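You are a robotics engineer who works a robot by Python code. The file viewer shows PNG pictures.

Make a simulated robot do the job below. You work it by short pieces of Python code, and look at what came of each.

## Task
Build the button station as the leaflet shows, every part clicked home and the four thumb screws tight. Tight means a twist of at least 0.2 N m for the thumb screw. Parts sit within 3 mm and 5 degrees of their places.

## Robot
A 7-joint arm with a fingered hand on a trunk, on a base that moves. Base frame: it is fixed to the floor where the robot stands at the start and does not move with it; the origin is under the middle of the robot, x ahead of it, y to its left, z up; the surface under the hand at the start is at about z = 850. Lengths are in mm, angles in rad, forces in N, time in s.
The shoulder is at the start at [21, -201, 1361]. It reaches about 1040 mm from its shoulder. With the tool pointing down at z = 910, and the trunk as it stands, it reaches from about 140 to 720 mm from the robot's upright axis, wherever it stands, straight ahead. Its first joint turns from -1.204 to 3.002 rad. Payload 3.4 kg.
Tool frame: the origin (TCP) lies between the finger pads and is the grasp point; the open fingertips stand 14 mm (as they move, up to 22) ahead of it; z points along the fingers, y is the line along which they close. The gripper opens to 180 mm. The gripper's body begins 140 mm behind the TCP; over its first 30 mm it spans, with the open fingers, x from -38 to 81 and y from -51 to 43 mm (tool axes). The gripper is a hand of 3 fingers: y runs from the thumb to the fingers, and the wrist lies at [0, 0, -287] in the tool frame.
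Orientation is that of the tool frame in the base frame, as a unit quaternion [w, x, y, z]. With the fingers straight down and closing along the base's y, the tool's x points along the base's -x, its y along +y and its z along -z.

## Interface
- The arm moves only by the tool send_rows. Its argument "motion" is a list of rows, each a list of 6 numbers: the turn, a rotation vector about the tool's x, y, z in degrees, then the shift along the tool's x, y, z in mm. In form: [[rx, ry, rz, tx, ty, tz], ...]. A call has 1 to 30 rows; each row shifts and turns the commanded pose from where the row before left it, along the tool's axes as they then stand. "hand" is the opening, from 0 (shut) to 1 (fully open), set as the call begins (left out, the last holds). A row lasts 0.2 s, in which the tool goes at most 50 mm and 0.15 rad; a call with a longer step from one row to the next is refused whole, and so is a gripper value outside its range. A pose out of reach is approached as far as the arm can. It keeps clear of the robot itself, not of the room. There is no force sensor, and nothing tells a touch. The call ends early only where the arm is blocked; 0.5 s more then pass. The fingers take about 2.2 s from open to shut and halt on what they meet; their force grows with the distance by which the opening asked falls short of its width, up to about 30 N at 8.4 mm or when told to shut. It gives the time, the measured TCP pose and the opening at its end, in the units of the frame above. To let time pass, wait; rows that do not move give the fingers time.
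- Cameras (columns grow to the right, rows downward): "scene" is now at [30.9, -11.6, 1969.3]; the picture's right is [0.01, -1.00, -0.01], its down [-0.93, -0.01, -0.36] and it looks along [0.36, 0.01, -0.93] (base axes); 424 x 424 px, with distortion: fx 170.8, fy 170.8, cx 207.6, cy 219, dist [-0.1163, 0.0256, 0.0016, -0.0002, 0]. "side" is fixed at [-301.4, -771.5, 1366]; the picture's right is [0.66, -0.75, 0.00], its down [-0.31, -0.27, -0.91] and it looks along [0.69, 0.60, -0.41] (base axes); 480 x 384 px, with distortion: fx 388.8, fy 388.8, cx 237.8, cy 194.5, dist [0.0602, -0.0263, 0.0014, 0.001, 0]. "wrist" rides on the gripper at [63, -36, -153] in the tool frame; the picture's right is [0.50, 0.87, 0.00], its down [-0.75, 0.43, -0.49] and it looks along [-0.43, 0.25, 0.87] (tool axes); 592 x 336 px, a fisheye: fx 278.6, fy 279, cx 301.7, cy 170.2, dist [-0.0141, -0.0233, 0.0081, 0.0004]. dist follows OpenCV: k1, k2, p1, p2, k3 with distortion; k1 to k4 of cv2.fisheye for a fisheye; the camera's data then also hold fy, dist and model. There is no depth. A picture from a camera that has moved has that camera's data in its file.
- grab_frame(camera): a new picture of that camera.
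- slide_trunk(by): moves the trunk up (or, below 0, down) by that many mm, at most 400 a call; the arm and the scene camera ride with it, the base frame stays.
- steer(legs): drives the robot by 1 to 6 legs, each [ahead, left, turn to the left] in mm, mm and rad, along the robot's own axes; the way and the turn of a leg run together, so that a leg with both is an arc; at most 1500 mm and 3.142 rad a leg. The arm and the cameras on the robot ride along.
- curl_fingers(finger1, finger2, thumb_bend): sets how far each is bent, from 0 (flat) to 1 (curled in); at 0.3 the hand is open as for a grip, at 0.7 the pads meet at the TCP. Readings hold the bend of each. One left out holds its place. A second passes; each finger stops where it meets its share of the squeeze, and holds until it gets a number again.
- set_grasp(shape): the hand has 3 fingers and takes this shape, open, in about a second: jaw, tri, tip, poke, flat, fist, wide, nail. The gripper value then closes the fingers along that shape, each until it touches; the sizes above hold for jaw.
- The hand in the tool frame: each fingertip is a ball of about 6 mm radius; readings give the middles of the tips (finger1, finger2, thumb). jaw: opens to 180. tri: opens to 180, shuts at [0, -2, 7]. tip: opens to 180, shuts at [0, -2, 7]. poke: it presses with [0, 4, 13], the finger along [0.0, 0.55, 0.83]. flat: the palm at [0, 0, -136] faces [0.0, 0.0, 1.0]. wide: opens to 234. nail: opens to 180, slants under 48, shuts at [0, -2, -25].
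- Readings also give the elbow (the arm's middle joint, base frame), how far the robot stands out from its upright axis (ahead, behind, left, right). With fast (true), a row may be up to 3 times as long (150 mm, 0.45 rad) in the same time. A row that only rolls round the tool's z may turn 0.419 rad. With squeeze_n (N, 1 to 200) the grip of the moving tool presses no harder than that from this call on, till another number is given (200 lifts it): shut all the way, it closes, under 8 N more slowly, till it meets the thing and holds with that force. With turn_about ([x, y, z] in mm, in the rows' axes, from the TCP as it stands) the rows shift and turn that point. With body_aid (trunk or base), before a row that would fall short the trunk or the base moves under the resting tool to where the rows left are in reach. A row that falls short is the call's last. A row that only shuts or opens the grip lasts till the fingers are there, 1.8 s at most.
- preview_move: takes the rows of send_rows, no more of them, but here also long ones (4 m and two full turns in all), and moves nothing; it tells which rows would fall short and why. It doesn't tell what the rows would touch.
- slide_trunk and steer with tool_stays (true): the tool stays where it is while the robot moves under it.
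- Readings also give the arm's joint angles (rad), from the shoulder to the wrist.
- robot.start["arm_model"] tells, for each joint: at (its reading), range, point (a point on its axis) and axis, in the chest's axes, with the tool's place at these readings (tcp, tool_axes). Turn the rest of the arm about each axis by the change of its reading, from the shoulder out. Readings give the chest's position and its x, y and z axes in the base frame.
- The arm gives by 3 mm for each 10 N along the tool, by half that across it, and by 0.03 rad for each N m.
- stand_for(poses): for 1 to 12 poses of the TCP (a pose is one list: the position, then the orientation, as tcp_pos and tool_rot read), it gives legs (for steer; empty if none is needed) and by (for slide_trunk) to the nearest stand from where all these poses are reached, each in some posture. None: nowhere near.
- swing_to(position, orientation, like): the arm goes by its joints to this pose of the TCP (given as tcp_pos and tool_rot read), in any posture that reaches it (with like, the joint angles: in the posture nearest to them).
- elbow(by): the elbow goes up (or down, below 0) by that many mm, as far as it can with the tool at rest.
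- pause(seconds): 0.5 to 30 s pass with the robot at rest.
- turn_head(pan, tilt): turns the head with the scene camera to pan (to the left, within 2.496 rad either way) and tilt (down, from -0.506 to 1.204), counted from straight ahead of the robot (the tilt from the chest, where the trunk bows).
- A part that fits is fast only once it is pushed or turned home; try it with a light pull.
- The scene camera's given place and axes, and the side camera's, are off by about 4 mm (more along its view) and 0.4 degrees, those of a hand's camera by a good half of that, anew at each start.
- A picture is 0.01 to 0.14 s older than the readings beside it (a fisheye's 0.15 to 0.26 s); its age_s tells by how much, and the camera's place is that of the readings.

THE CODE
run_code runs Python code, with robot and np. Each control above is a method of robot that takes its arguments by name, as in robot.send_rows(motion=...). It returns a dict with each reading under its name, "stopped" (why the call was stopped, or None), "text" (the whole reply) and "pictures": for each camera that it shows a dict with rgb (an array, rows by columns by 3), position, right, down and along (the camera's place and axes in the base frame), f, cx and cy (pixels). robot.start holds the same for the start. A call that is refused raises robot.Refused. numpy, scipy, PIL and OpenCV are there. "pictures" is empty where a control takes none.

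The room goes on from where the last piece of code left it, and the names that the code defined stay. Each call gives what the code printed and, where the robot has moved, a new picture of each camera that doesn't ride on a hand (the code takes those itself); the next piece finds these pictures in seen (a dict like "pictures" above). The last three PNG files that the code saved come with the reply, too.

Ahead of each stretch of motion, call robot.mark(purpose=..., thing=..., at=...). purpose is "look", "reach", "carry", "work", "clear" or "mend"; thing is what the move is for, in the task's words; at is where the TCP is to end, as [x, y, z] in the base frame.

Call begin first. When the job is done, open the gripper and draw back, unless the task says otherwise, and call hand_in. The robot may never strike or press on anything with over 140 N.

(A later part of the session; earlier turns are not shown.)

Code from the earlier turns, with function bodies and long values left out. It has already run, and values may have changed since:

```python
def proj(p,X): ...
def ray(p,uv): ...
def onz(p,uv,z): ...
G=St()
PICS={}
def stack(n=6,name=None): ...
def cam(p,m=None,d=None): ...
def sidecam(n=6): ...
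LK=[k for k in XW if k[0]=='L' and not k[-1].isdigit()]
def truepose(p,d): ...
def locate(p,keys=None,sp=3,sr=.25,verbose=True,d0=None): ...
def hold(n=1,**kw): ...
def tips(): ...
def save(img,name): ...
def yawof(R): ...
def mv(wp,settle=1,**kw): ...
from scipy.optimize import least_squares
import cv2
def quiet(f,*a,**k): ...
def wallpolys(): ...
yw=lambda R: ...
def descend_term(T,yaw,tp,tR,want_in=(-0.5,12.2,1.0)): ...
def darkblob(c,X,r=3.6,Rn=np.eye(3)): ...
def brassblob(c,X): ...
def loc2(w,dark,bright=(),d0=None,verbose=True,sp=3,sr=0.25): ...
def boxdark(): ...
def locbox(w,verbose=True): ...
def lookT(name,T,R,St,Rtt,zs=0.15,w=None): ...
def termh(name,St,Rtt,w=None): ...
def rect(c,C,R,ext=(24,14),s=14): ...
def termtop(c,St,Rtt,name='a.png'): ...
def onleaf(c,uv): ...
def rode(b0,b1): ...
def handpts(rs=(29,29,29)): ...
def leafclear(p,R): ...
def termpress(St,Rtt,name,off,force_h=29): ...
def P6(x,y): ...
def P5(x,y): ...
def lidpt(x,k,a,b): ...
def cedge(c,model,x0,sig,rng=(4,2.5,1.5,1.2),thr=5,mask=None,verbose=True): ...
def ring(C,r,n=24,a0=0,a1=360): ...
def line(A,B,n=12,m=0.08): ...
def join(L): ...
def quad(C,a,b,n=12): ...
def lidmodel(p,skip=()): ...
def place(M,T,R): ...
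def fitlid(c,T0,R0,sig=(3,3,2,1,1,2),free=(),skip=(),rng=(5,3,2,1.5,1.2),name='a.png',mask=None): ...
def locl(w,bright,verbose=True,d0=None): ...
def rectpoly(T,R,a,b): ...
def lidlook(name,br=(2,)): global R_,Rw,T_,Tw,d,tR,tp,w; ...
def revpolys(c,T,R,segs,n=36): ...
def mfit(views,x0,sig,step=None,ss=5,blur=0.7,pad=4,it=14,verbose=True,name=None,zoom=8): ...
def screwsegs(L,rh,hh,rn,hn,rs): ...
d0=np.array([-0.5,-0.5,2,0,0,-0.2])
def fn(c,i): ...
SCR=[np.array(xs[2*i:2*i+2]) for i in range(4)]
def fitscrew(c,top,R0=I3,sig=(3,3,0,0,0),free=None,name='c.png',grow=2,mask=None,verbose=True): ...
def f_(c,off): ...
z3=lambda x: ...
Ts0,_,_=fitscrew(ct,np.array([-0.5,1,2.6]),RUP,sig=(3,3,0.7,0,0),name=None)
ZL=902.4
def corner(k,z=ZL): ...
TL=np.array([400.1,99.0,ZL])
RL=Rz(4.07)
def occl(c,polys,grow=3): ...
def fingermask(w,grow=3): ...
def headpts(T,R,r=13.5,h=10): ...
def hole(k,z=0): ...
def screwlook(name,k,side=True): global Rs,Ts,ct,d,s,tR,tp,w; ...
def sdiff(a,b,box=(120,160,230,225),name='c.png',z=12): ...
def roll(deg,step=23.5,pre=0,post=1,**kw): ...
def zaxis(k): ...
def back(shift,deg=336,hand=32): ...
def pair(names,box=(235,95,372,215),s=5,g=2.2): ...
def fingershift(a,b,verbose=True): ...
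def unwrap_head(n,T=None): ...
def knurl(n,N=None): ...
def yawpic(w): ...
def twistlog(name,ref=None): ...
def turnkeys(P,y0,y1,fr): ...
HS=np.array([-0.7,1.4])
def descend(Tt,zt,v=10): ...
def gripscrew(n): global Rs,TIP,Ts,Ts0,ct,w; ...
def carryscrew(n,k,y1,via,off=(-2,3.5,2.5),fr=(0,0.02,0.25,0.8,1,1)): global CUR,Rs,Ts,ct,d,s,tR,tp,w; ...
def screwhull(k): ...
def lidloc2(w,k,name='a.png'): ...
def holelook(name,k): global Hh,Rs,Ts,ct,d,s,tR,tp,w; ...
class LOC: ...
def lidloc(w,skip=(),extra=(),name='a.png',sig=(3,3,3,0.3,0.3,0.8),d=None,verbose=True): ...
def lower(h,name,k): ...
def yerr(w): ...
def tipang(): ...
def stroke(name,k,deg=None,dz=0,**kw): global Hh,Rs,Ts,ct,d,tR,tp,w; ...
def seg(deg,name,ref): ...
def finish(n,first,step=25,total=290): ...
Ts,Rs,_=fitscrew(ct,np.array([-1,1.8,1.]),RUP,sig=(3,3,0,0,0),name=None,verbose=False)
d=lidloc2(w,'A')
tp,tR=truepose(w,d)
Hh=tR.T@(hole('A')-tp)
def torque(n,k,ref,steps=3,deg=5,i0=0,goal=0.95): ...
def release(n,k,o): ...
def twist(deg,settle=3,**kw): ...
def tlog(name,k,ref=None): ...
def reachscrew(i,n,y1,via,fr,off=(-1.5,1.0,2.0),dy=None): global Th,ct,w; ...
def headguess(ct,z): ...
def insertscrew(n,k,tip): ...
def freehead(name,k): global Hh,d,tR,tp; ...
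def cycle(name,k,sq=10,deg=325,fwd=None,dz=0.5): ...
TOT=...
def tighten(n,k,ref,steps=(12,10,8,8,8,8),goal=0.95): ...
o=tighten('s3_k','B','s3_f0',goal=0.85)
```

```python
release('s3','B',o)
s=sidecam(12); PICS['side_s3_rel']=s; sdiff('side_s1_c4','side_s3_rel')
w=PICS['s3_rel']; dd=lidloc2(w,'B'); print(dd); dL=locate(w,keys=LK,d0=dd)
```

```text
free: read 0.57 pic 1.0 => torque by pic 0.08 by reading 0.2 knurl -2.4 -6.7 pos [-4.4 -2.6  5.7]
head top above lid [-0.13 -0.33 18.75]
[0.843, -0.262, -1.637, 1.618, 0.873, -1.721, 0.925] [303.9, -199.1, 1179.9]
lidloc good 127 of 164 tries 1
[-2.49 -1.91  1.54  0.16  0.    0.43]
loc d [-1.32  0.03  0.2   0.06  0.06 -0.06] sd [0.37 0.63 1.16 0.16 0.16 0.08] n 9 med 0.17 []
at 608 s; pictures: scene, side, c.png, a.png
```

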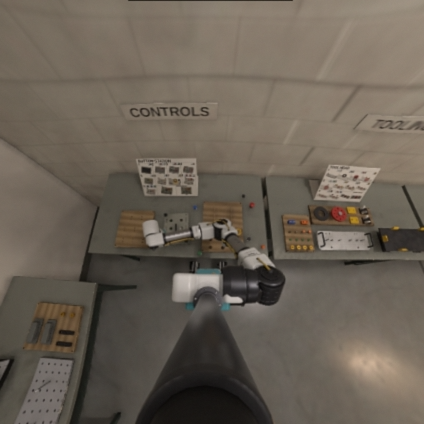

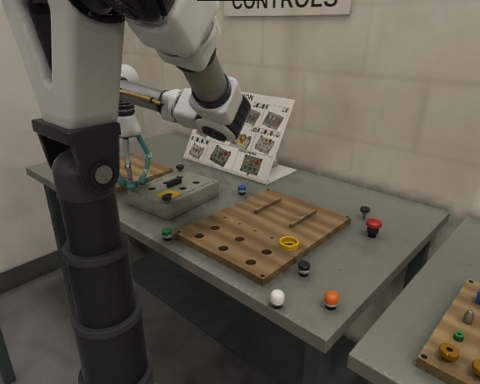

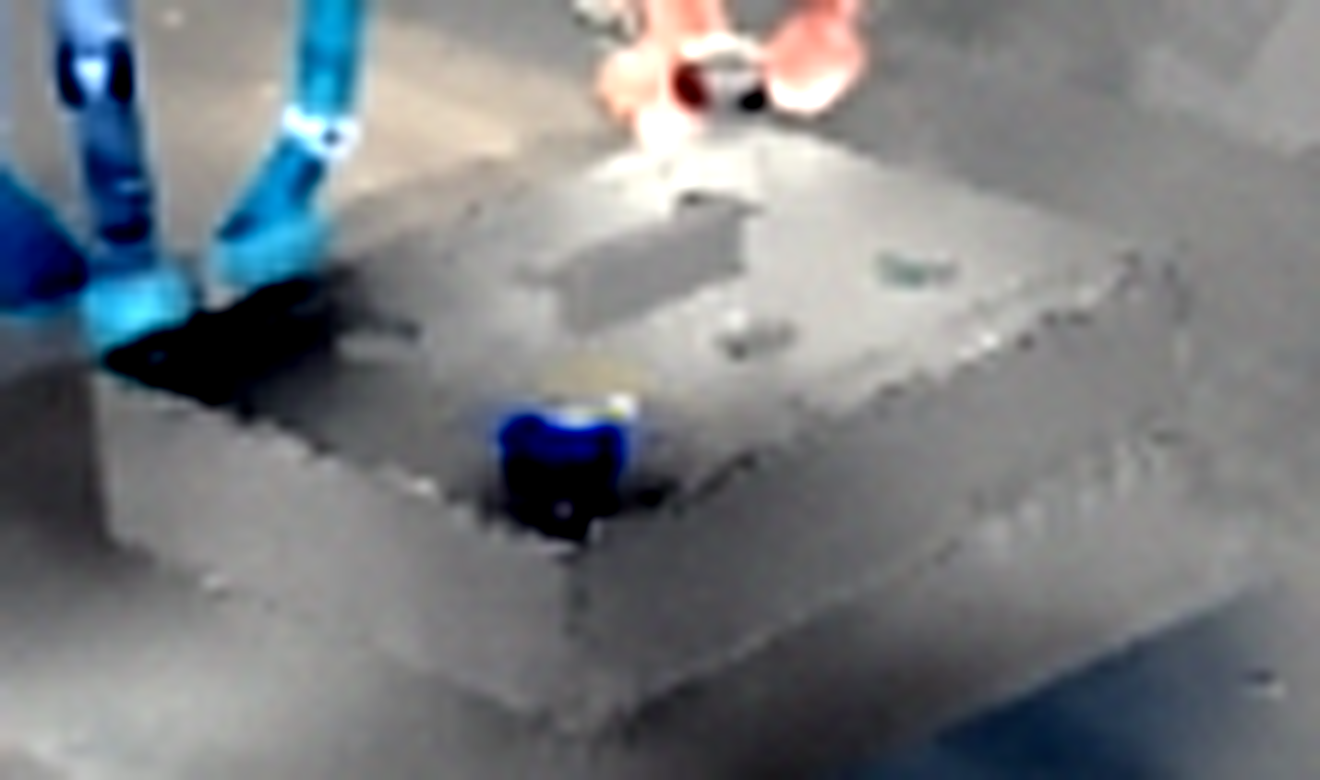

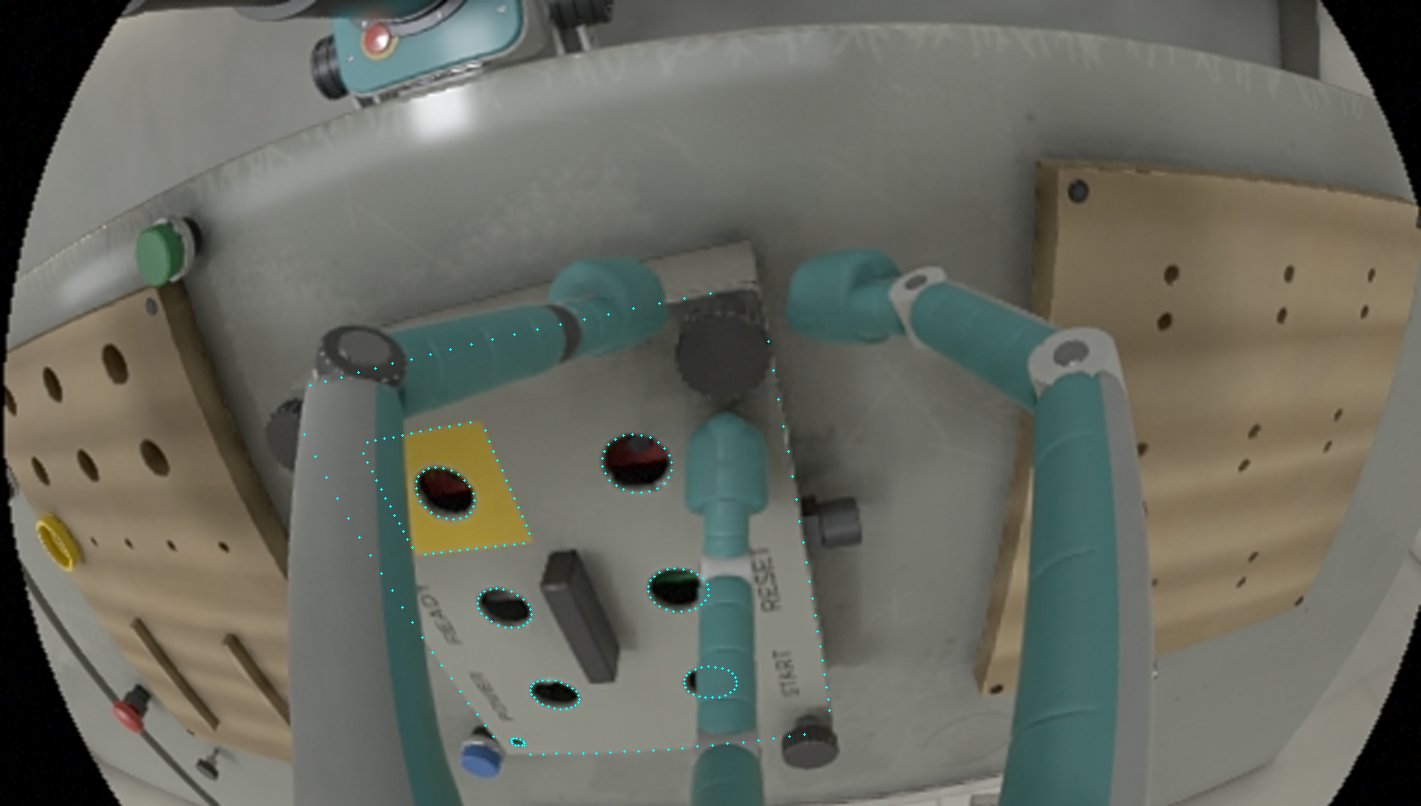

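```python
def relpose(a,b,mask_extra=None,verbose=True,zplane=None):
    """pose change of the tool between two wrist pictures from tracked corners on the table, the boards and the lid (separately)"""
    A,B=PICS[a],PICS[b]; ca=cam(A,None,d0); ga=cv2.cvtColor(A['rgb'],cv2.COLOR_RGB2GRAY); gb=cv2.cvtColor(B['rgb'],cv2.COLOR_RGB2GRAY)
    gb=np.clip(gb*(np.median(ga)/np.median(gb)),0,255).astype(np.uint8)
    m=~(fingermask(A,8)|fingermask(B,8)); m=cv2.erode(m.astype(np.uint8),np.ones((9,9))); yy,xx=np.mgrid[:336,:592]; m[np.hypot(xx-302,yy-170)>280]=0
    p=cv2.goodFeaturesToTrack(ga,300,0.01,5,mask=m); q,st,_=cv2.calcOpticalFlowPyrLK(ga,gb,p,None,winSize=(9,9),maxLevel=2,criteria=(3,50,0.001)); p=p[st[:,0]>0,0]; q=q[st[:,0]>0,0]
    out={}
    Xl=onz(ca,p,ZL); L=(Xl-TL)@RL; onlid=(np.abs(L[:,0])<111)&(np.abs(L[:,1])<86)
    Xb=onz(ca,p,871.8); near=(np.abs(L[:,0])<150)&(np.abs(L[:,1])<130); fixed=~near&(Xb[:,0]>225)&(Xb[:,0]<800)&(np.abs(Xb[:,1])<560)&(ray(ca,p)[:,2]<-0.2)
    for nm,sel,X in (('lid',onlid,Xl),('fixed',fixed,Xb)):
        if sel.sum()<6: continue
        def f(x):
            c=cam(A,None,d0+x); return np.r_[((proj(c,X[sel])-q[sel])/0.1).ravel(),x[:3]/4,x[3:5]/0.3]
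        s=least_squares(f,np.zeros(6),loss='cauchy'); out[nm]=s.x
        if verbose: print(a,'->',b,nm,sel.sum(),s.x.round(2),'sd yaw',np.sqrt(np.linalg.inv(s.jac.T@s.jac)[5,5]).round(3))
    return out
for a,b in (('s3_k4','s3_rel'),('s2_n3','s2_rel'),('s1_k4','s1_k5')): relpose(a,b)
for n in ('s3_f0','s3_f1','s3_f2','s3_f3','s3_k1','s3_k2','s3_k3','s3_k4','s3_rel'):
    w=PICS[n]; LOC.rot[2]=0.3; dd=quiet(lidloc2,w,'B',None); dL=quiet(locate,w,keys=LK,d0=dd.copy()); e=lambda d:round((yawof(truepose(w,d)[1])-yawof(w['cmd'][1])+180)%360-180,2)
    print(n,'read',e(np.zeros(6)),'lid',e(dd),'board',e(dL),'lid-board',(dd-dL)[:3].round(1))
```

```text
s3_k4 -> s3_rel lid 47 [ 1.69  0.36  2.63  0.09 -0.23 -0.31] sd yaw 0.032
s3_k4 -> s3_rel fixed 100 [ 1.45  0.5   3.2   0.13 -0.17 -0.31] sd yaw 0.006
s2_n3 -> s2_rel lid 77 [-0.04 -1.18 -0.1  -0.07  0.08 -0.8 ] sd yaw 0.03
s2_n3 -> s2_rel fixed 73 [-0.01 -0.9   0.46  0.05  0.15 -0.83] sd yaw 0.015
s1_k4 -> s1_k5 lid 49 [-0.02  0.12  2.58  0.03  0.16 -1.04] sd yaw 0.036
s1_k4 -> s1_k5 fixed 93 [-0.81 -0.03  1.14  0.09 -0.39 -0.92] sd yaw 0.013
s3_f0 read 0.27 lid 0.5 board 0.5 lid-board [0. 0. 0.]
s3_f1 read 0.14 lid 0.49 board 0.11 lid-board [-0.8 -1.9  3.3]
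s3_f2 read 0.1 lid 1.68 board 1.3 lid-board [-0.7 -1.7  1.1]
s3_f3 read 0.03 lid 1.03 board 0.61 lid-board [-1.3 -1.4  1.4]
s3_k1 read 0.32 lid 0.49 board 0.25 lid-board [-1.5 -1.   0.9]
s3_k2 read 0.44 lid 1.05 board 0.38 lid-board [-0.9 -2.2  0.3]
s3_k3 read 0.59 lid 0.72 board 0.53 lid-board [-1.1 -0.9  1.5]
s3_k4 read 0.92 lid 1.14 board 0.82 lid-board [-0.3 -1.2 -0.3]
s3_rel read 0.57 lid 1.0 board 0.51 lid-board [-1.2 -1.9  1.3]
at 608 s; pictures: none, as the robot has not moved
```

```python
zt=freehead('s3_m_o','B')
robot.mark(purpose='work',thing='thumb screw',at=[round(float(a)) for a in corner('B',923)])
sh=np.r_[np.clip(0.8*(Hh[:2]-[-0.6,1.7]),-2,2),np.clip(zt-2.0,-2,3)]; print(sh)
mv([(G.p+G.R@sh,G.R.copy())],settle=0)
hold(1,hand=8/180,squeeze_n=30); tips()
def tlog(name,k,ref=None):
    w=stack(4,name); dd=quiet(lidloc2,w,k,None); dL=quiet(locate,w,keys=LK,d0=dd.copy()); e=lambda d:round((yawof(truepose(w,d)[1])-yawof(w['cmd'][1])+180)%360-180,2)
    fs=fingershift(ref,name,False) if ref else np.zeros((3,2))
    print(name,'t',G.r['time_s'],'yaw err read',yerr(w),'lid',e(dd),'board',e(dL),'drag',fs[:,1].round(1),'rad',fs[:,0].round(1),'knurl',round(knurl(name,24)[0],1),round(knurl(name,23)[0],1),'pos',(truepose(w,dd)[0]-G.p).round(1))
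    return min(e(dd),e(dL)+0.15),yerr(w),fs[:,1]
o0=tlog('s3_m0','B')
o=tighten('s3_m','B','s3_m0',steps=(15,8,8,8),goal=1.1)
```

```text
s3_m_o free head above lid [-0.4  -0.62 19.04] in tool z 5.8 hole [-1.2  0.6 24.8]
[-0.52 -0.88  3.  ]
t 608.9 stop None tcp [297.7 166.9 921.5] err [-2.74  0.18  3.1 ] rot err deg [0.22 0.29 0.66] w 37.4 q [ 0.84 -0.26 -1.64  1.61  0.87 -1.71  0.92]
t 610.1 w 24.3 tips [[12.2, 8.3, 7.3], [-14.1, 9.0, 6.0], [0.6, -15.0, 5.5]]
s3_m0 t 610.1 yaw err read 0.58 lid 0.81 board 0.55 drag [0. 0. 0.] rad [0. 0. 0.] knurl 5.3 2.4 pos [-4.8 -2.2  3.1]
s3_m1 t 611.7 yaw err read 0.66 lid 0.8 board 0.51 drag [ 0.1 -4.2 -3.5] rad [ 0.4  0.5 -1.2] knurl 1.2 3.9 pos [-3.8 -2.6  3.1]
s3_m2 t 613.5 yaw err read 0.76 lid 1.07 board 0.61 drag [ 0.1 -3.2 -1.1] rad [-0.  -1.4  1.1] knurl 2.3 6.4 pos [-5.4 -0.8  2.8]
s3_m3 t 614.8 yaw err read 1.38 lid 1.78 board 1.42 drag [-0.  -2.8  0.8] rad [-0.3 -1.5  1.6] knurl 4.1 4.2 pos [-5.4 -0.4  2.5]
at 615 s; pictures: scene, side, b.png
```

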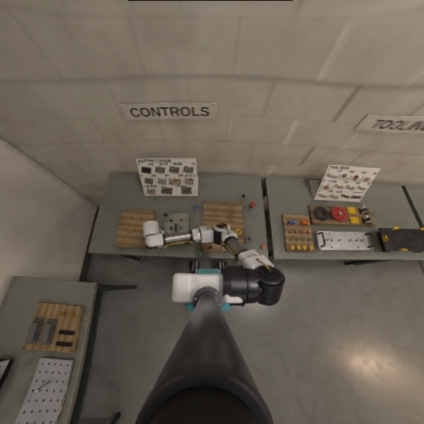

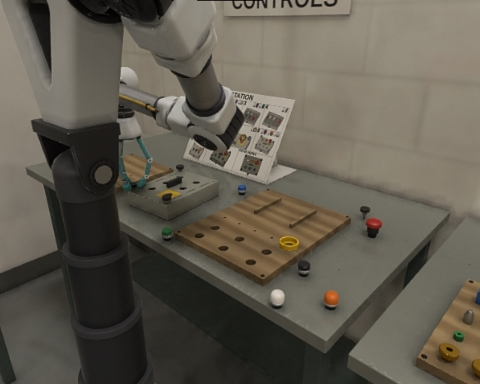

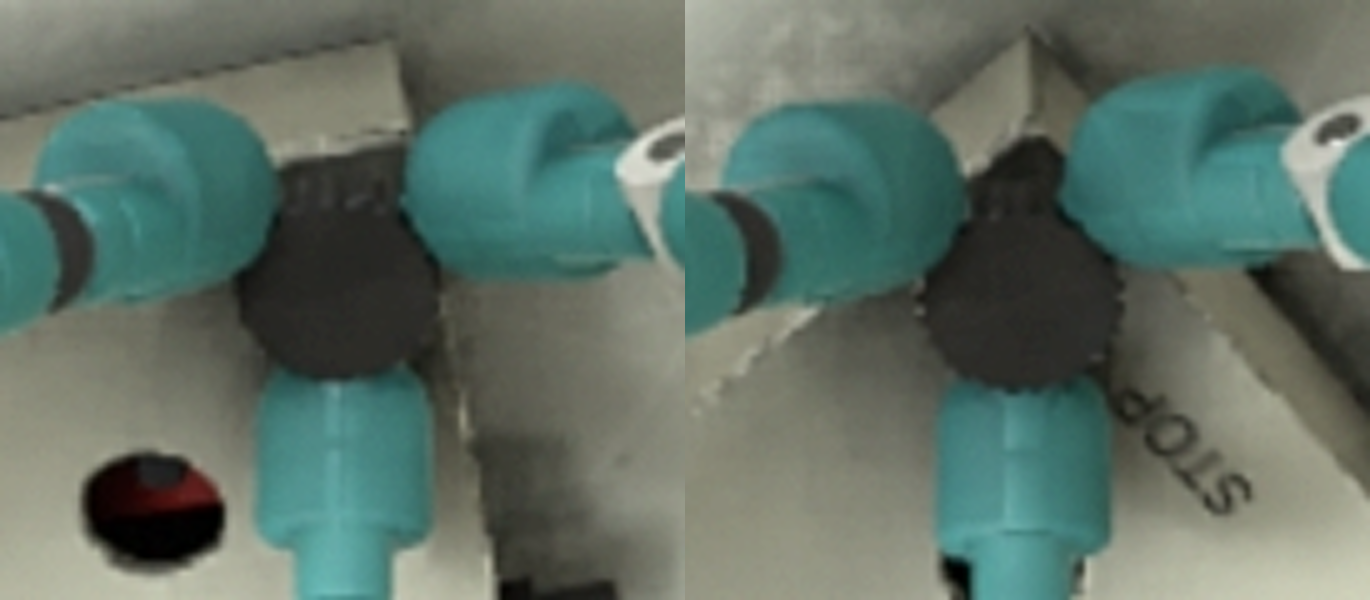

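```python
release('s3b','B',o); rp=relpose('s3_m3','s3b_rel')
if rp['fixed'][5]<-0.5:
    DONE=['D','A','B']
    p=PICS['s3_hover']; c=cam(p,None,d0); tp_,tR_=truepose(p,d0); Xs=tp_+tR_@Th
    X=onz(c,np.array([882,594])/2.4,Xs[2]); T4,_,_=fitscrew(c,X,sig=(3,3,0,0,0),name=None); print('screw 4 minus screw 3',T4-Xs,'side estimate',SCR[2]-SCR[3])
    print(yawof(G.R),G.r['joint angles'])
    reachscrew(2,'s4',35,[[380,70,960],[620,-310,950]],(0,0.03,0.22,0.85,1,1),off=(0,1.0,0.0))
```

```text
free: read 0.57 pic 0.88 => torque by pic 0.4 by reading 0.47 knurl -0.3 1.6 pos [-4.4 -1.3  3.2]
head top above lid [-0.22 -0.11 17.36]
[0.764, -0.265, -1.59, 1.6, 0.794, -1.766, 1.412] [283.6, -199.9, 1162.9]
s3_m3 -> s3b_rel lid 70 [ 0.97 -0.73  0.75 -0.06  0.05 -0.95] sd yaw 0.031
s3_m3 -> s3b_rel fixed 104 [ 0.87 -0.8   0.79 -0.01 -0.02 -0.91] sd yaw 0.007
mfit [-0.4   1.23  0.    0.    0.    0.    0.    0.    0.    0.    0.  ] sd [0.1  0.15] it 4
screw 4 minus screw 3 [-38.83 117.37   0.  ] side estimate [-39.56 116.81]
-68.99999999999997 [0.764, -0.265, -1.59, 1.6, 0.794, -1.766, 1.412]
19 every row is in reach
fingertips at the last pose, as now bent (base frame): [[646.0, -394.0, 904.0], [678.0, -370.0, 904.0], [682.0, -410.0, 904.0]]
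t 620.9 stop None tcp [ 668.6 -391.5  909.6] err [ 0.63  2.88 -1.4 ] rot err deg [0.22 0.07 0.28] w 34.9 q [ 1.2   0.63 -1.55  1.29  1.33 -1.3  -1.5 ]
t 620.9 w 34.9 tips [[21.0, 12.3, 7.2], [-21.0, 11.7, 7.0], [0.3, -24.0, 8.1]]
[339.2, -528.1, 1302.6]
mfit [-0.08  0.04  0.28  0.    0.    0.    0.    0.    0.    0.    0.  ] sd [0.2  0.13 0.55] it 4
head in tool [ 0.49 -0.36 26.28]
at 621 s; pictures: scene, side, a.png, b.png
```

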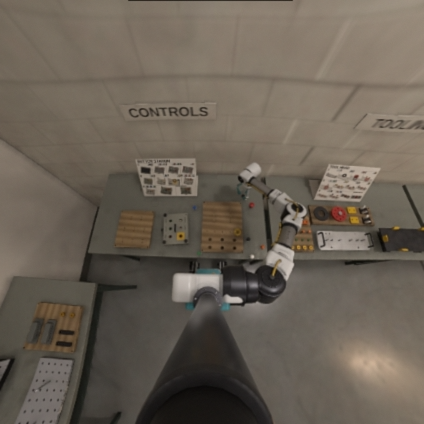

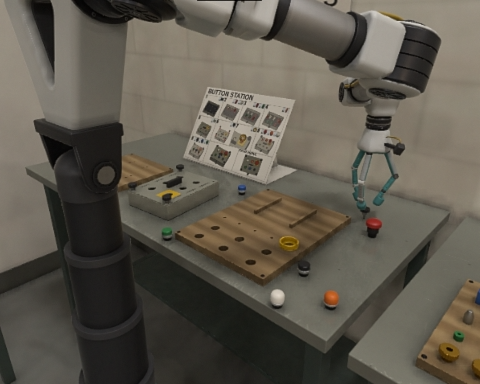

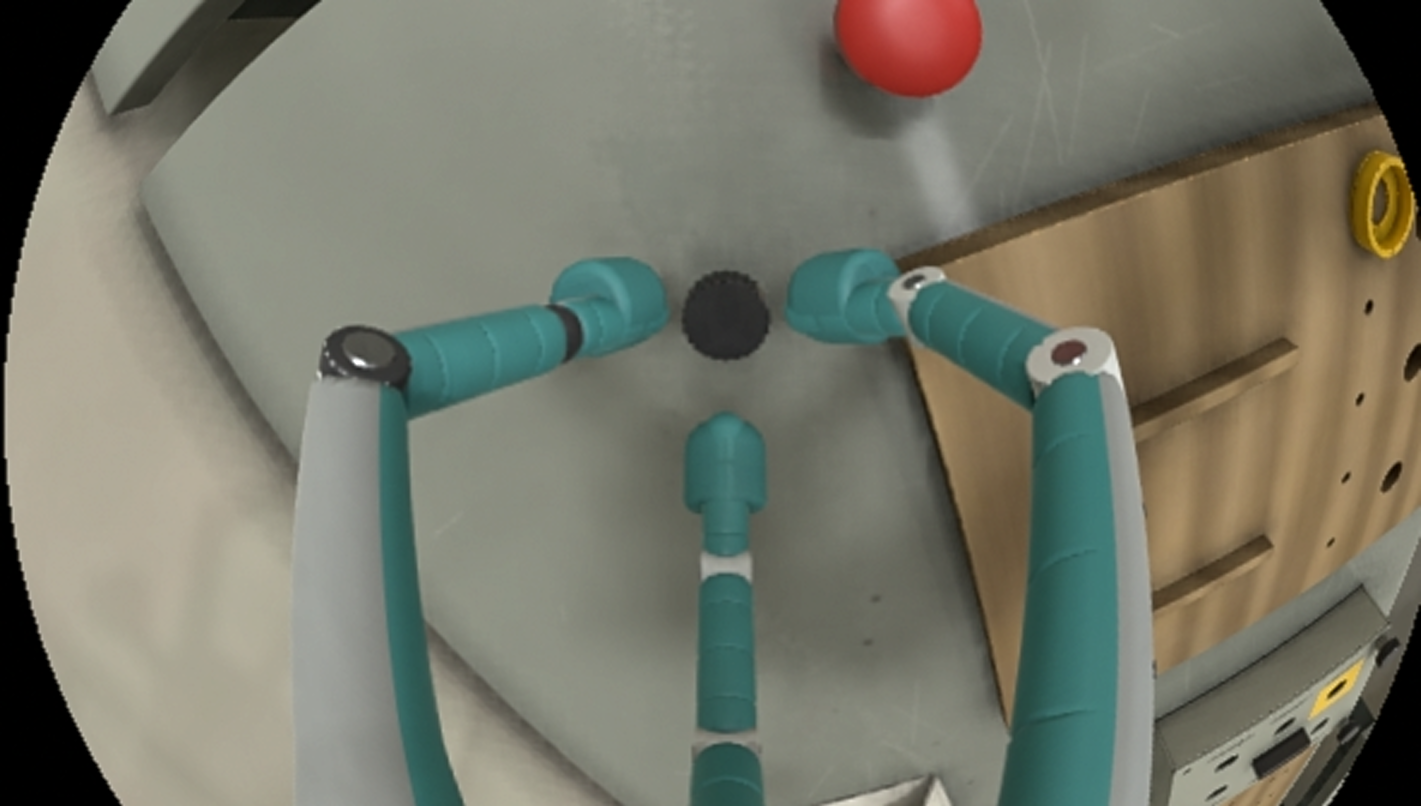

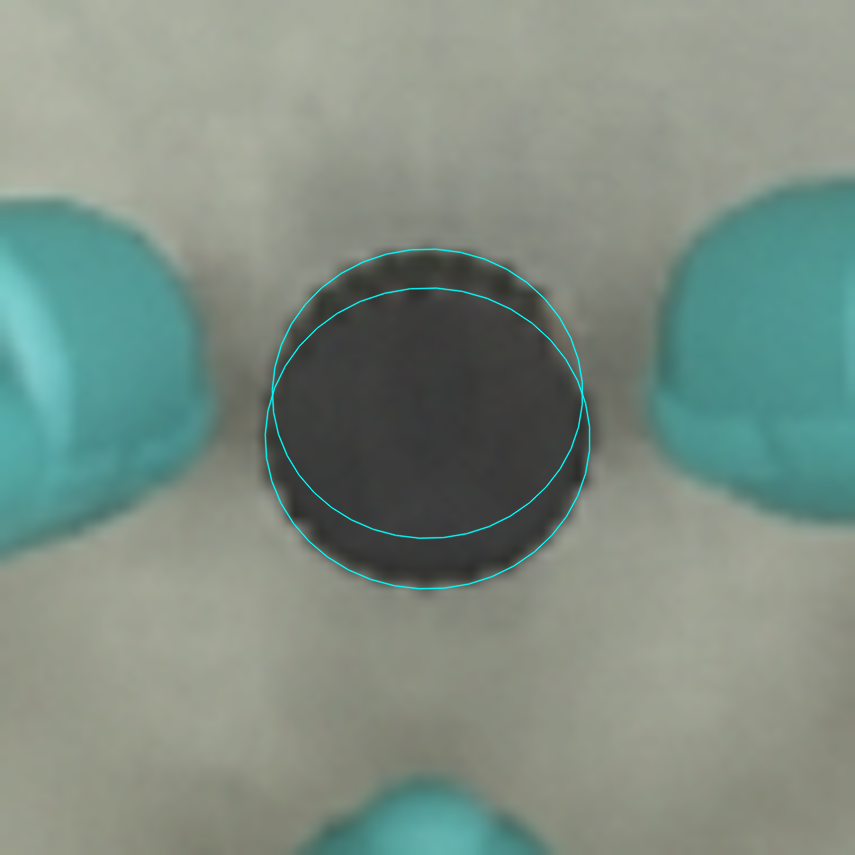

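```python
descend(Th,2.3)
ok=gripscrew('s4'); print(ok)
if not ok and np.linalg.norm(Ts0[:2]-HS)<3:
    mv([(G.p+G.R@np.r_[0.9*(Ts0[:2]-HS),Ts0[2]-2.3],G.R.copy())],settle=2); ok=gripscrew('s4'); print(ok)
if ok and np.linalg.norm((Ts-Ts0)[:2])<1.8:
    LOC.off=np.array([-1.5,1,2.5]); LOC.rot=np.array([0.2,0.1,0.1])
    carryscrew('s4','C',162,[[645,-320,948],[525,-25,958]],off=(-1.5,1.0,2.5))
```

```text
t 622.2 stop None tcp [ 668.4 -392.8  887.3] err [0.39 3.7  0.28] rot err deg [ 0.36 -0.01  0.28] w 34.9 q [ 1.18  0.61 -1.58  1.24  1.33 -1.25 -1.51]
mfit [ 0.75 -1.34  1.67  0.    0.    0.    0.    0.    0.    0.    0.  ] sd [0.21 0.14 0.53] it 5
before closing [0.05 0.06 4.17]
False
t 622.9 stop None tcp [ 668.9 -394.7  885.5] err [0.76 3.17 0.35] rot err deg [ 0.36 -0.01  0.28] w 34.9 q [ 1.18  0.61 -1.58  1.24  1.33 -1.25 -1.52]
mfit [-1.31 -0.11 -1.49  0.    0.    0.    0.    0.    0.    0.    0.  ] sd [0.22 0.14 0.52] it 5
before closing [-2.01  1.29  1.01]
t 624.1 w 23.4 tips [[14.7, 8.2, 6.3], [-14.3, 9.1, 7.3], [0.1, -17.3, 7.2]]
mfit [ 0.81 -0.56 -0.09 -0.38 -1.66  0.    0.    0.    0.    0.    0.  ] sd [0.23 0.18 0.28 1.96 1.97] it 13
held [-1.2   0.73  0.92] [ 0.03  0.01 -1.  ]
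True
19 every row is in reach
fingertips at the last pose, as now bent (base frame): [[516.0, 22.0, 937.0], [487.0, 30.0, 937.0], [510.0, 50.0, 937.0]]
t 629.3 stop None tcp [503.8  34.  944.6] err [-2.76  1.37  2.18] rot err deg [0.18 0.43 0.39] w 23.1 q [ 1.31  0.03 -1.78  1.55  1.31 -1.35 -2.83]
t 629.3 w 23.1 tips [[14.2, 7.6, 7.1], [-14.3, 9.1, 7.3], [0.1, -17.3, 7.2]]
lidloc good 121 of 156 tries 1
d [-0.34  1.76  0.3   0.3  -0.12  0.26] pic-cmd [-2.83  1.79  2.51] head [-1.51  0.59  0.88] [ 0.02  0.   -1.  ] hole in tool [-0.19  1.76 42.52] tip [-2.01  1.29 33.52]
at 629 s; pictures: scene, side, a.png, b.png
```

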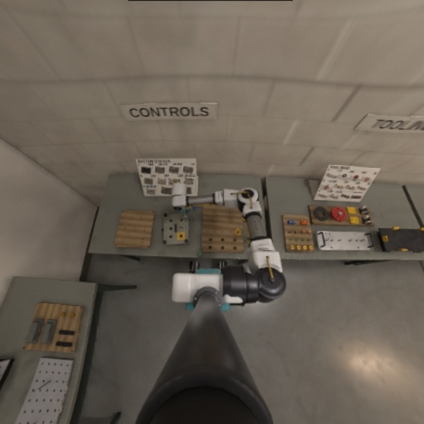

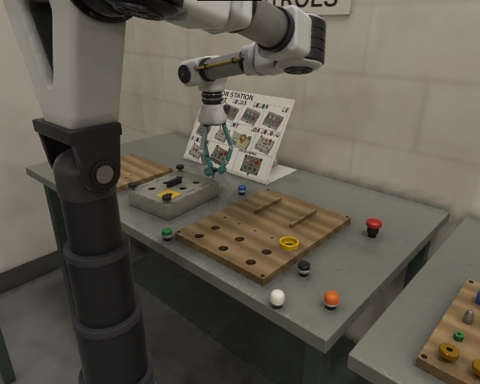

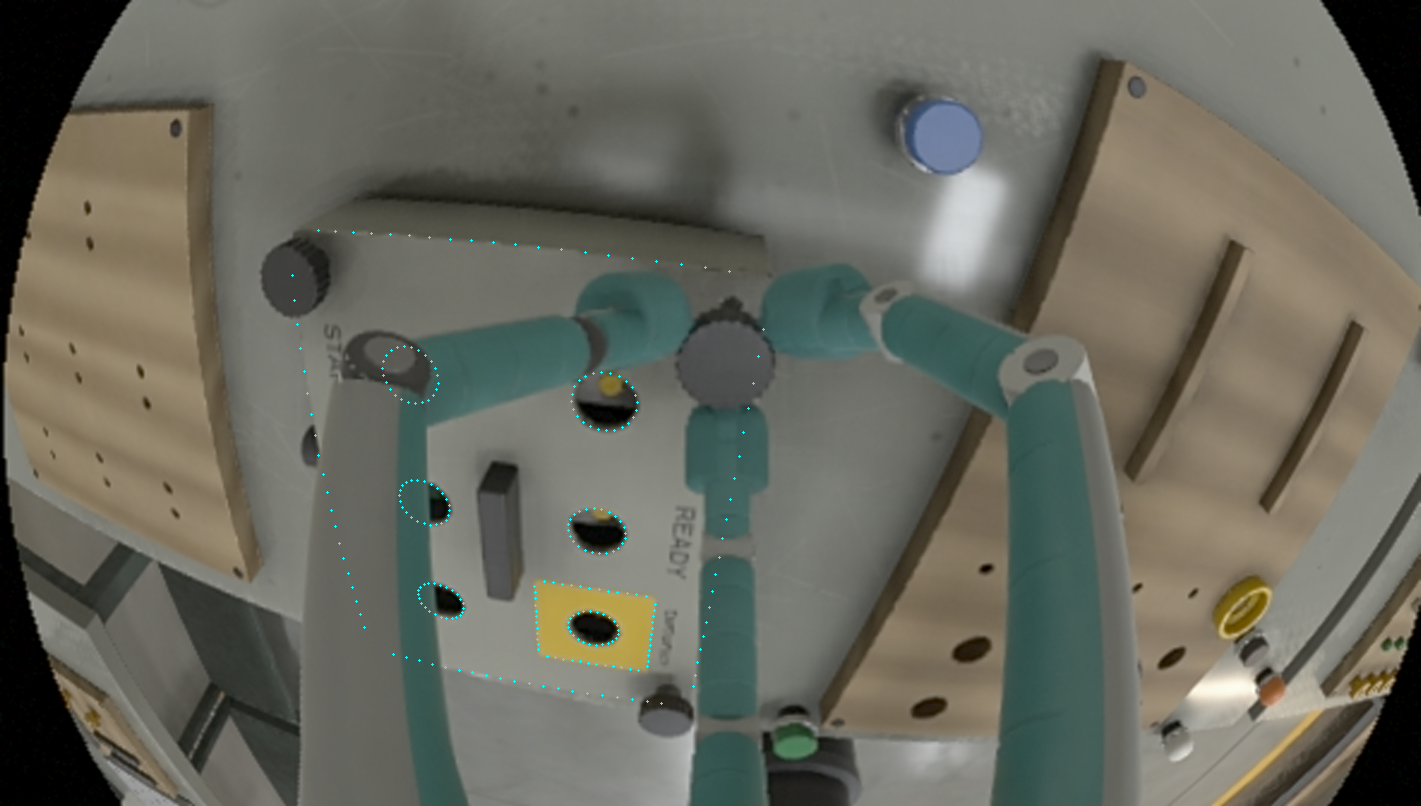

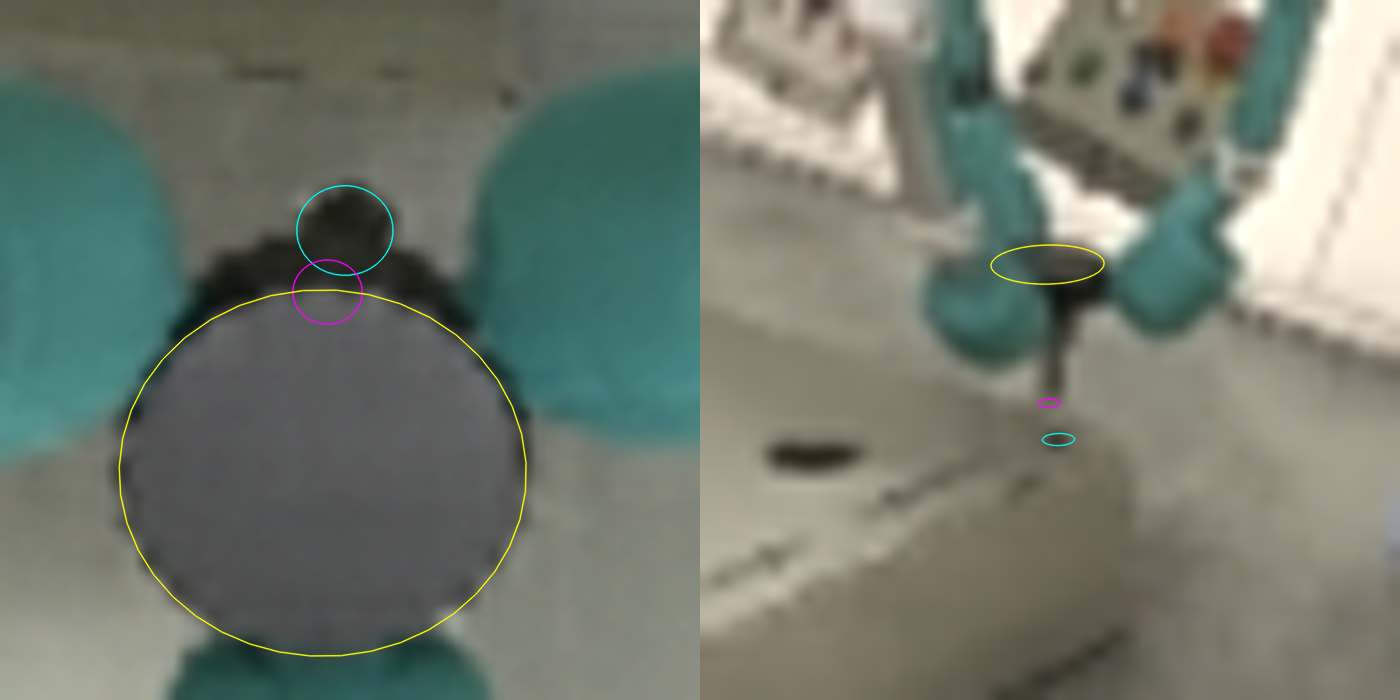

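```python
ok=insertscrew('s4','C',[-1.8,1.1]); print(ok)
```

```text
t 630.9 stop None tcp [505.2  31.9 930.3] err [-2.69  0.4   0.93] rot err deg [0.07 0.45 0.39] w 22.1 q [ 1.29  0.03 -1.79  1.53  1.3  -1.34 -2.85]
lidloc good 128 of 154 tries 1
d [-0.85  0.47  1.98 -0.05 -0.37  0.47] pic-cmd [-1.53  0.55  4.08] head [-1.83  0.15  0.83] [ 0.02 -0.   -1.  ] hole in tool [-3.64  0.13 31.07] tip [-2.01  1.29 33.52]
give 1.58 head top 932.64
None
at 631 s; pictures: scene, side, a.png, b.png
```

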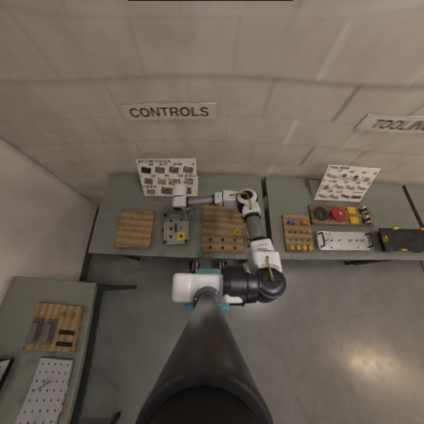

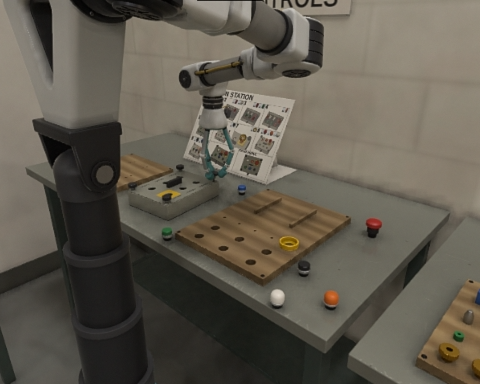

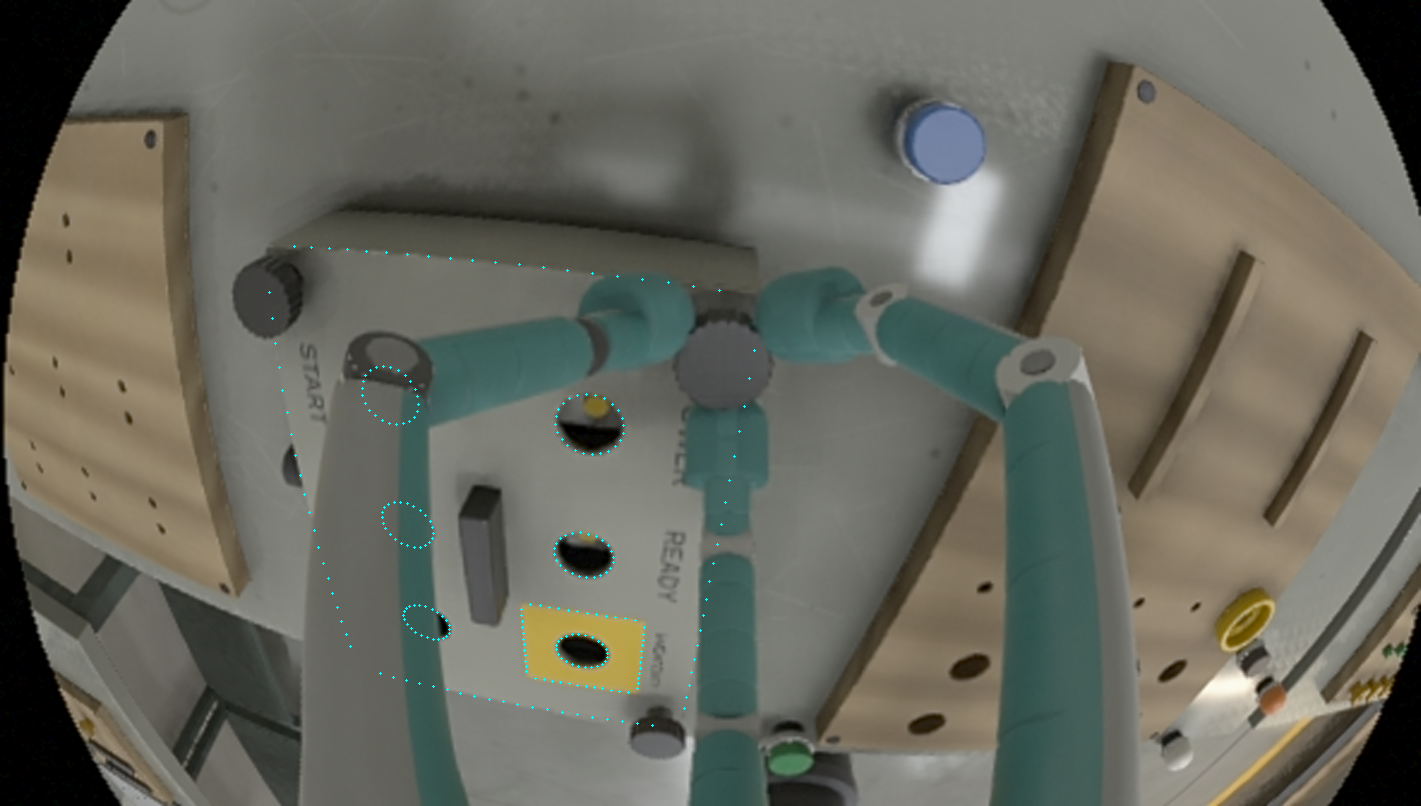

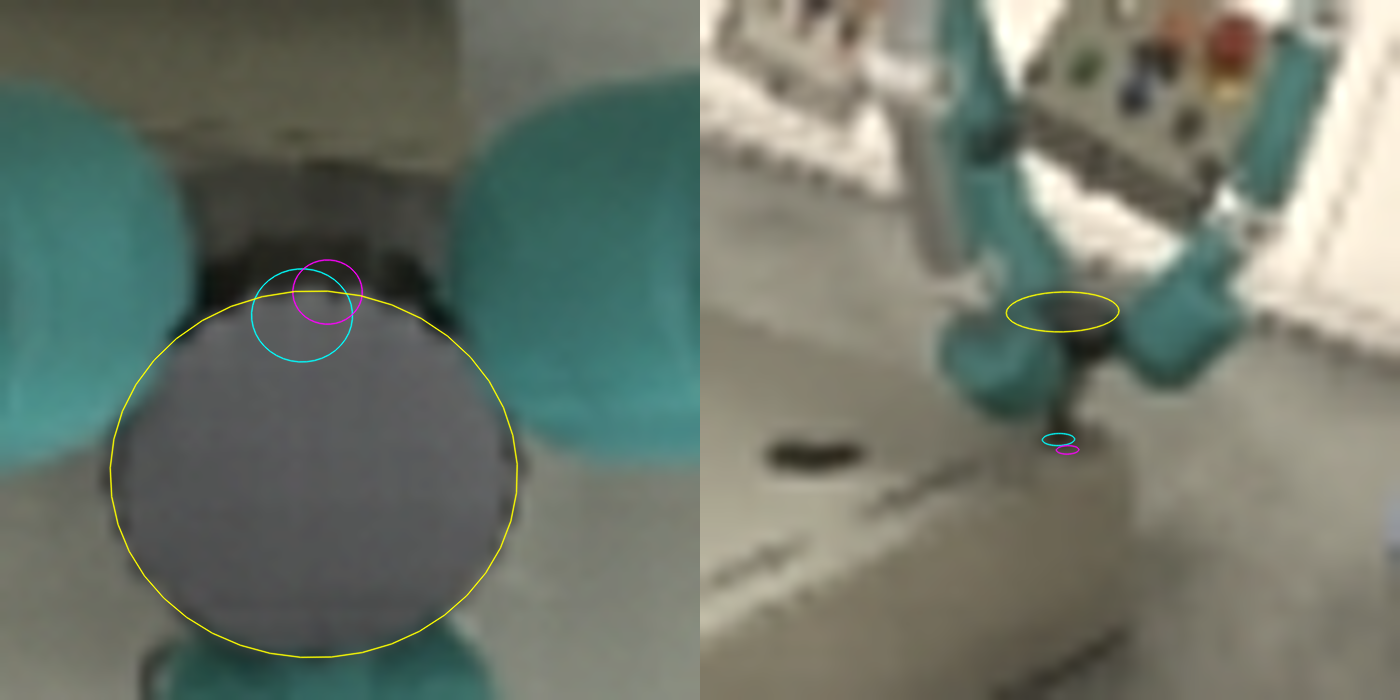

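```python
dl=G.R@np.array([-2.0,-0.7,0]); xy=G.p[:2]+dl[:2]; z0=G.p[2]
mv([(np.r_[xy,z0-h],G.R.copy()) for h in (0.5,2,3.5)],settle=2); tips()
holelook('s4_c3','C'); top=ZL+Hh[2]-Ts[2]; print(top)
if top<930.3 and np.linalg.norm(Hh[:2]-Ts[:2])<1.6: lower(top-925.5+1.5,'s4_c4','C')
```

```text
t 632.0 stop None tcp [504.1  34.4 926.9] err [-2.1   1.61  1.03] rot err deg [0.07 0.45 0.39] w 21.0 q [ 1.29  0.02 -1.79  1.52  1.29 -1.34 -2.85]
t 632.0 w 21.0 tips [[10.4, 7.1, 6.2], [-12.0, 6.8, 6.1], [0.1, -15.3, 6.3]]
lidloc good 127 of 154 tries 1
d [ 1.38  0.51  3.31 -0.06 -0.29  0.5 ] pic-cmd [-1.19  1.07  5.34] head [-2.22 -0.26  0.79] [ 0.01 -0.   -1.  ] hole in tool [-1.85  1.39 28.83] tip [-2.01  1.29 33.52]
930.4360388667048
at 632 s; pictures: scene, side, a.png, b.png
```

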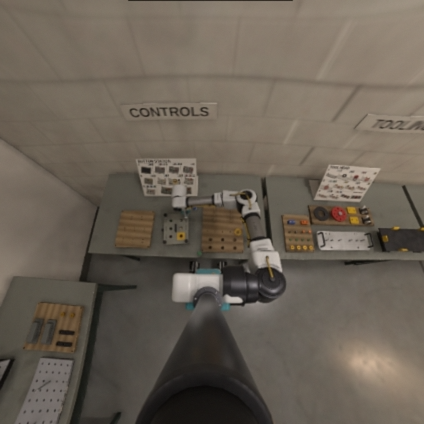

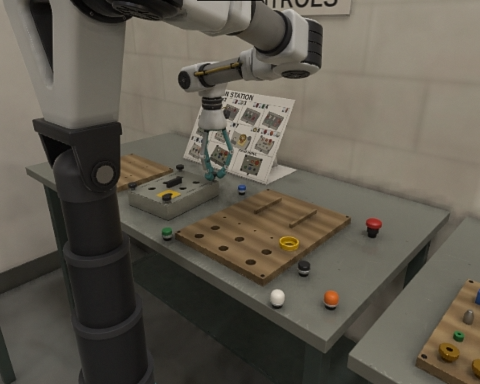

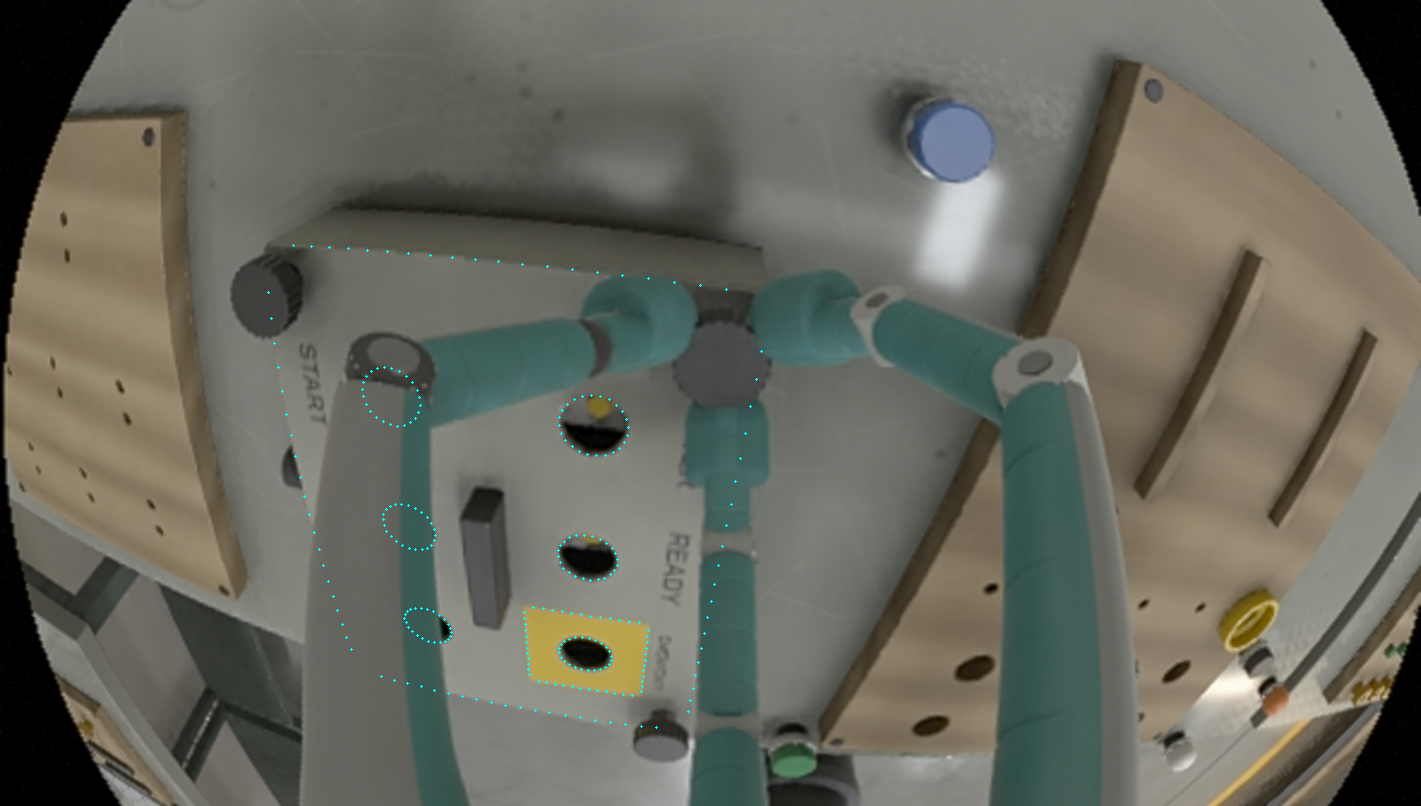

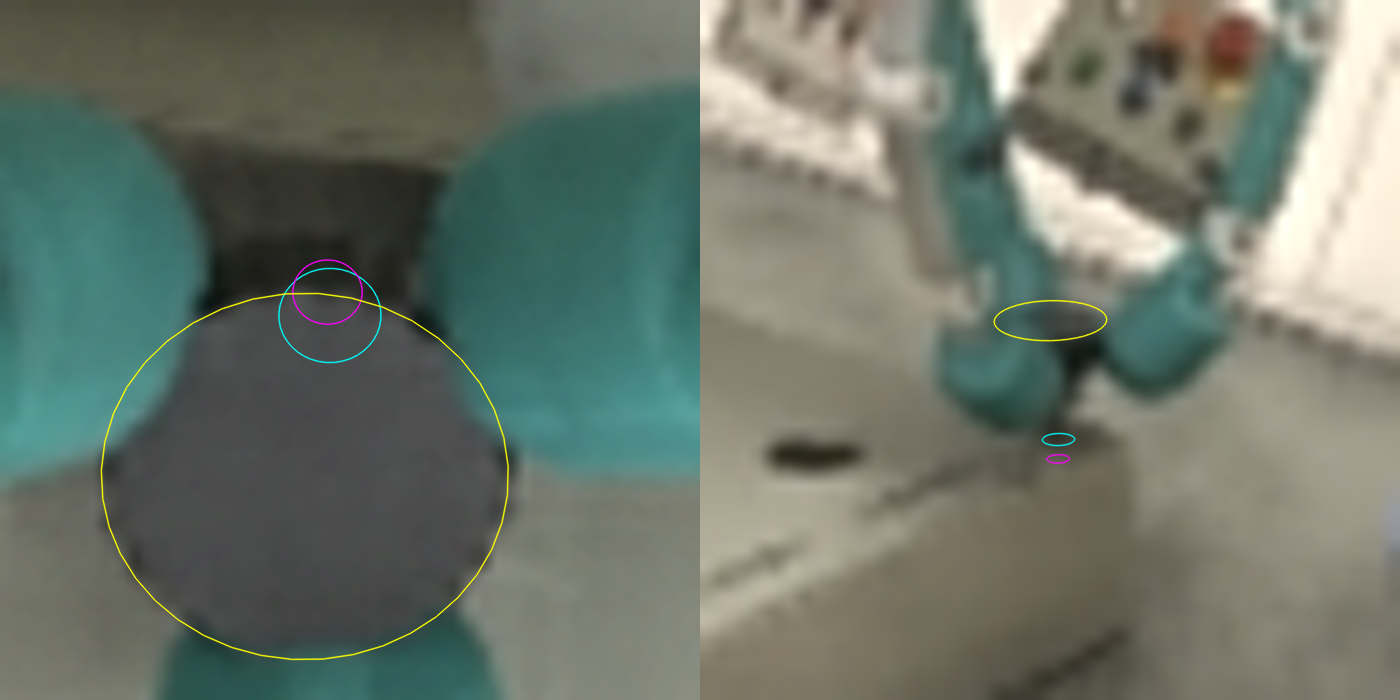

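```python
dl=G.R@np.array([0.3,1.4,0]); xy=G.p[:2]+dl[:2]; z0=G.p[2]
mv([(np.r_[xy,z0+2.0],G.R.copy()),(np.r_[xy,z0+0.5],G.R.copy()),(np.r_[xy,z0-1.5],G.R.copy())],settle=2); tips()
holelook('s4_c4','C'); top=ZL+Hh[2]-Ts[2]; print(top)
```

```text
t 633.1 stop None tcp [504.6  32.5 926.2] err [-1.45  1.14  1.83] rot err deg [0.18 0.43 0.39] w 21.1 q [ 1.28  0.03 -1.8   1.53  1.29 -1.33 -2.85]
t 633.1 w 21.1 tips [[10.7, 5.8, 4.7], [-12.9, 6.1, 5.9], [0.1, -15.3, 6.3]]
lidloc good 127 of 155 tries 1
d [ 1.03 -0.35  3.3   0.08 -0.33  0.26] pic-cmd [-1.15  0.41  4.39] head [-2.26 -0.77  0.74] [ 0.02 -0.   -1.  ] hole in tool [-2.32 -0.52 26.38] tip [-2.01  1.29 33.52]
928.0325348230738
at 633 s; pictures: scene, side, a.png, b.png
```

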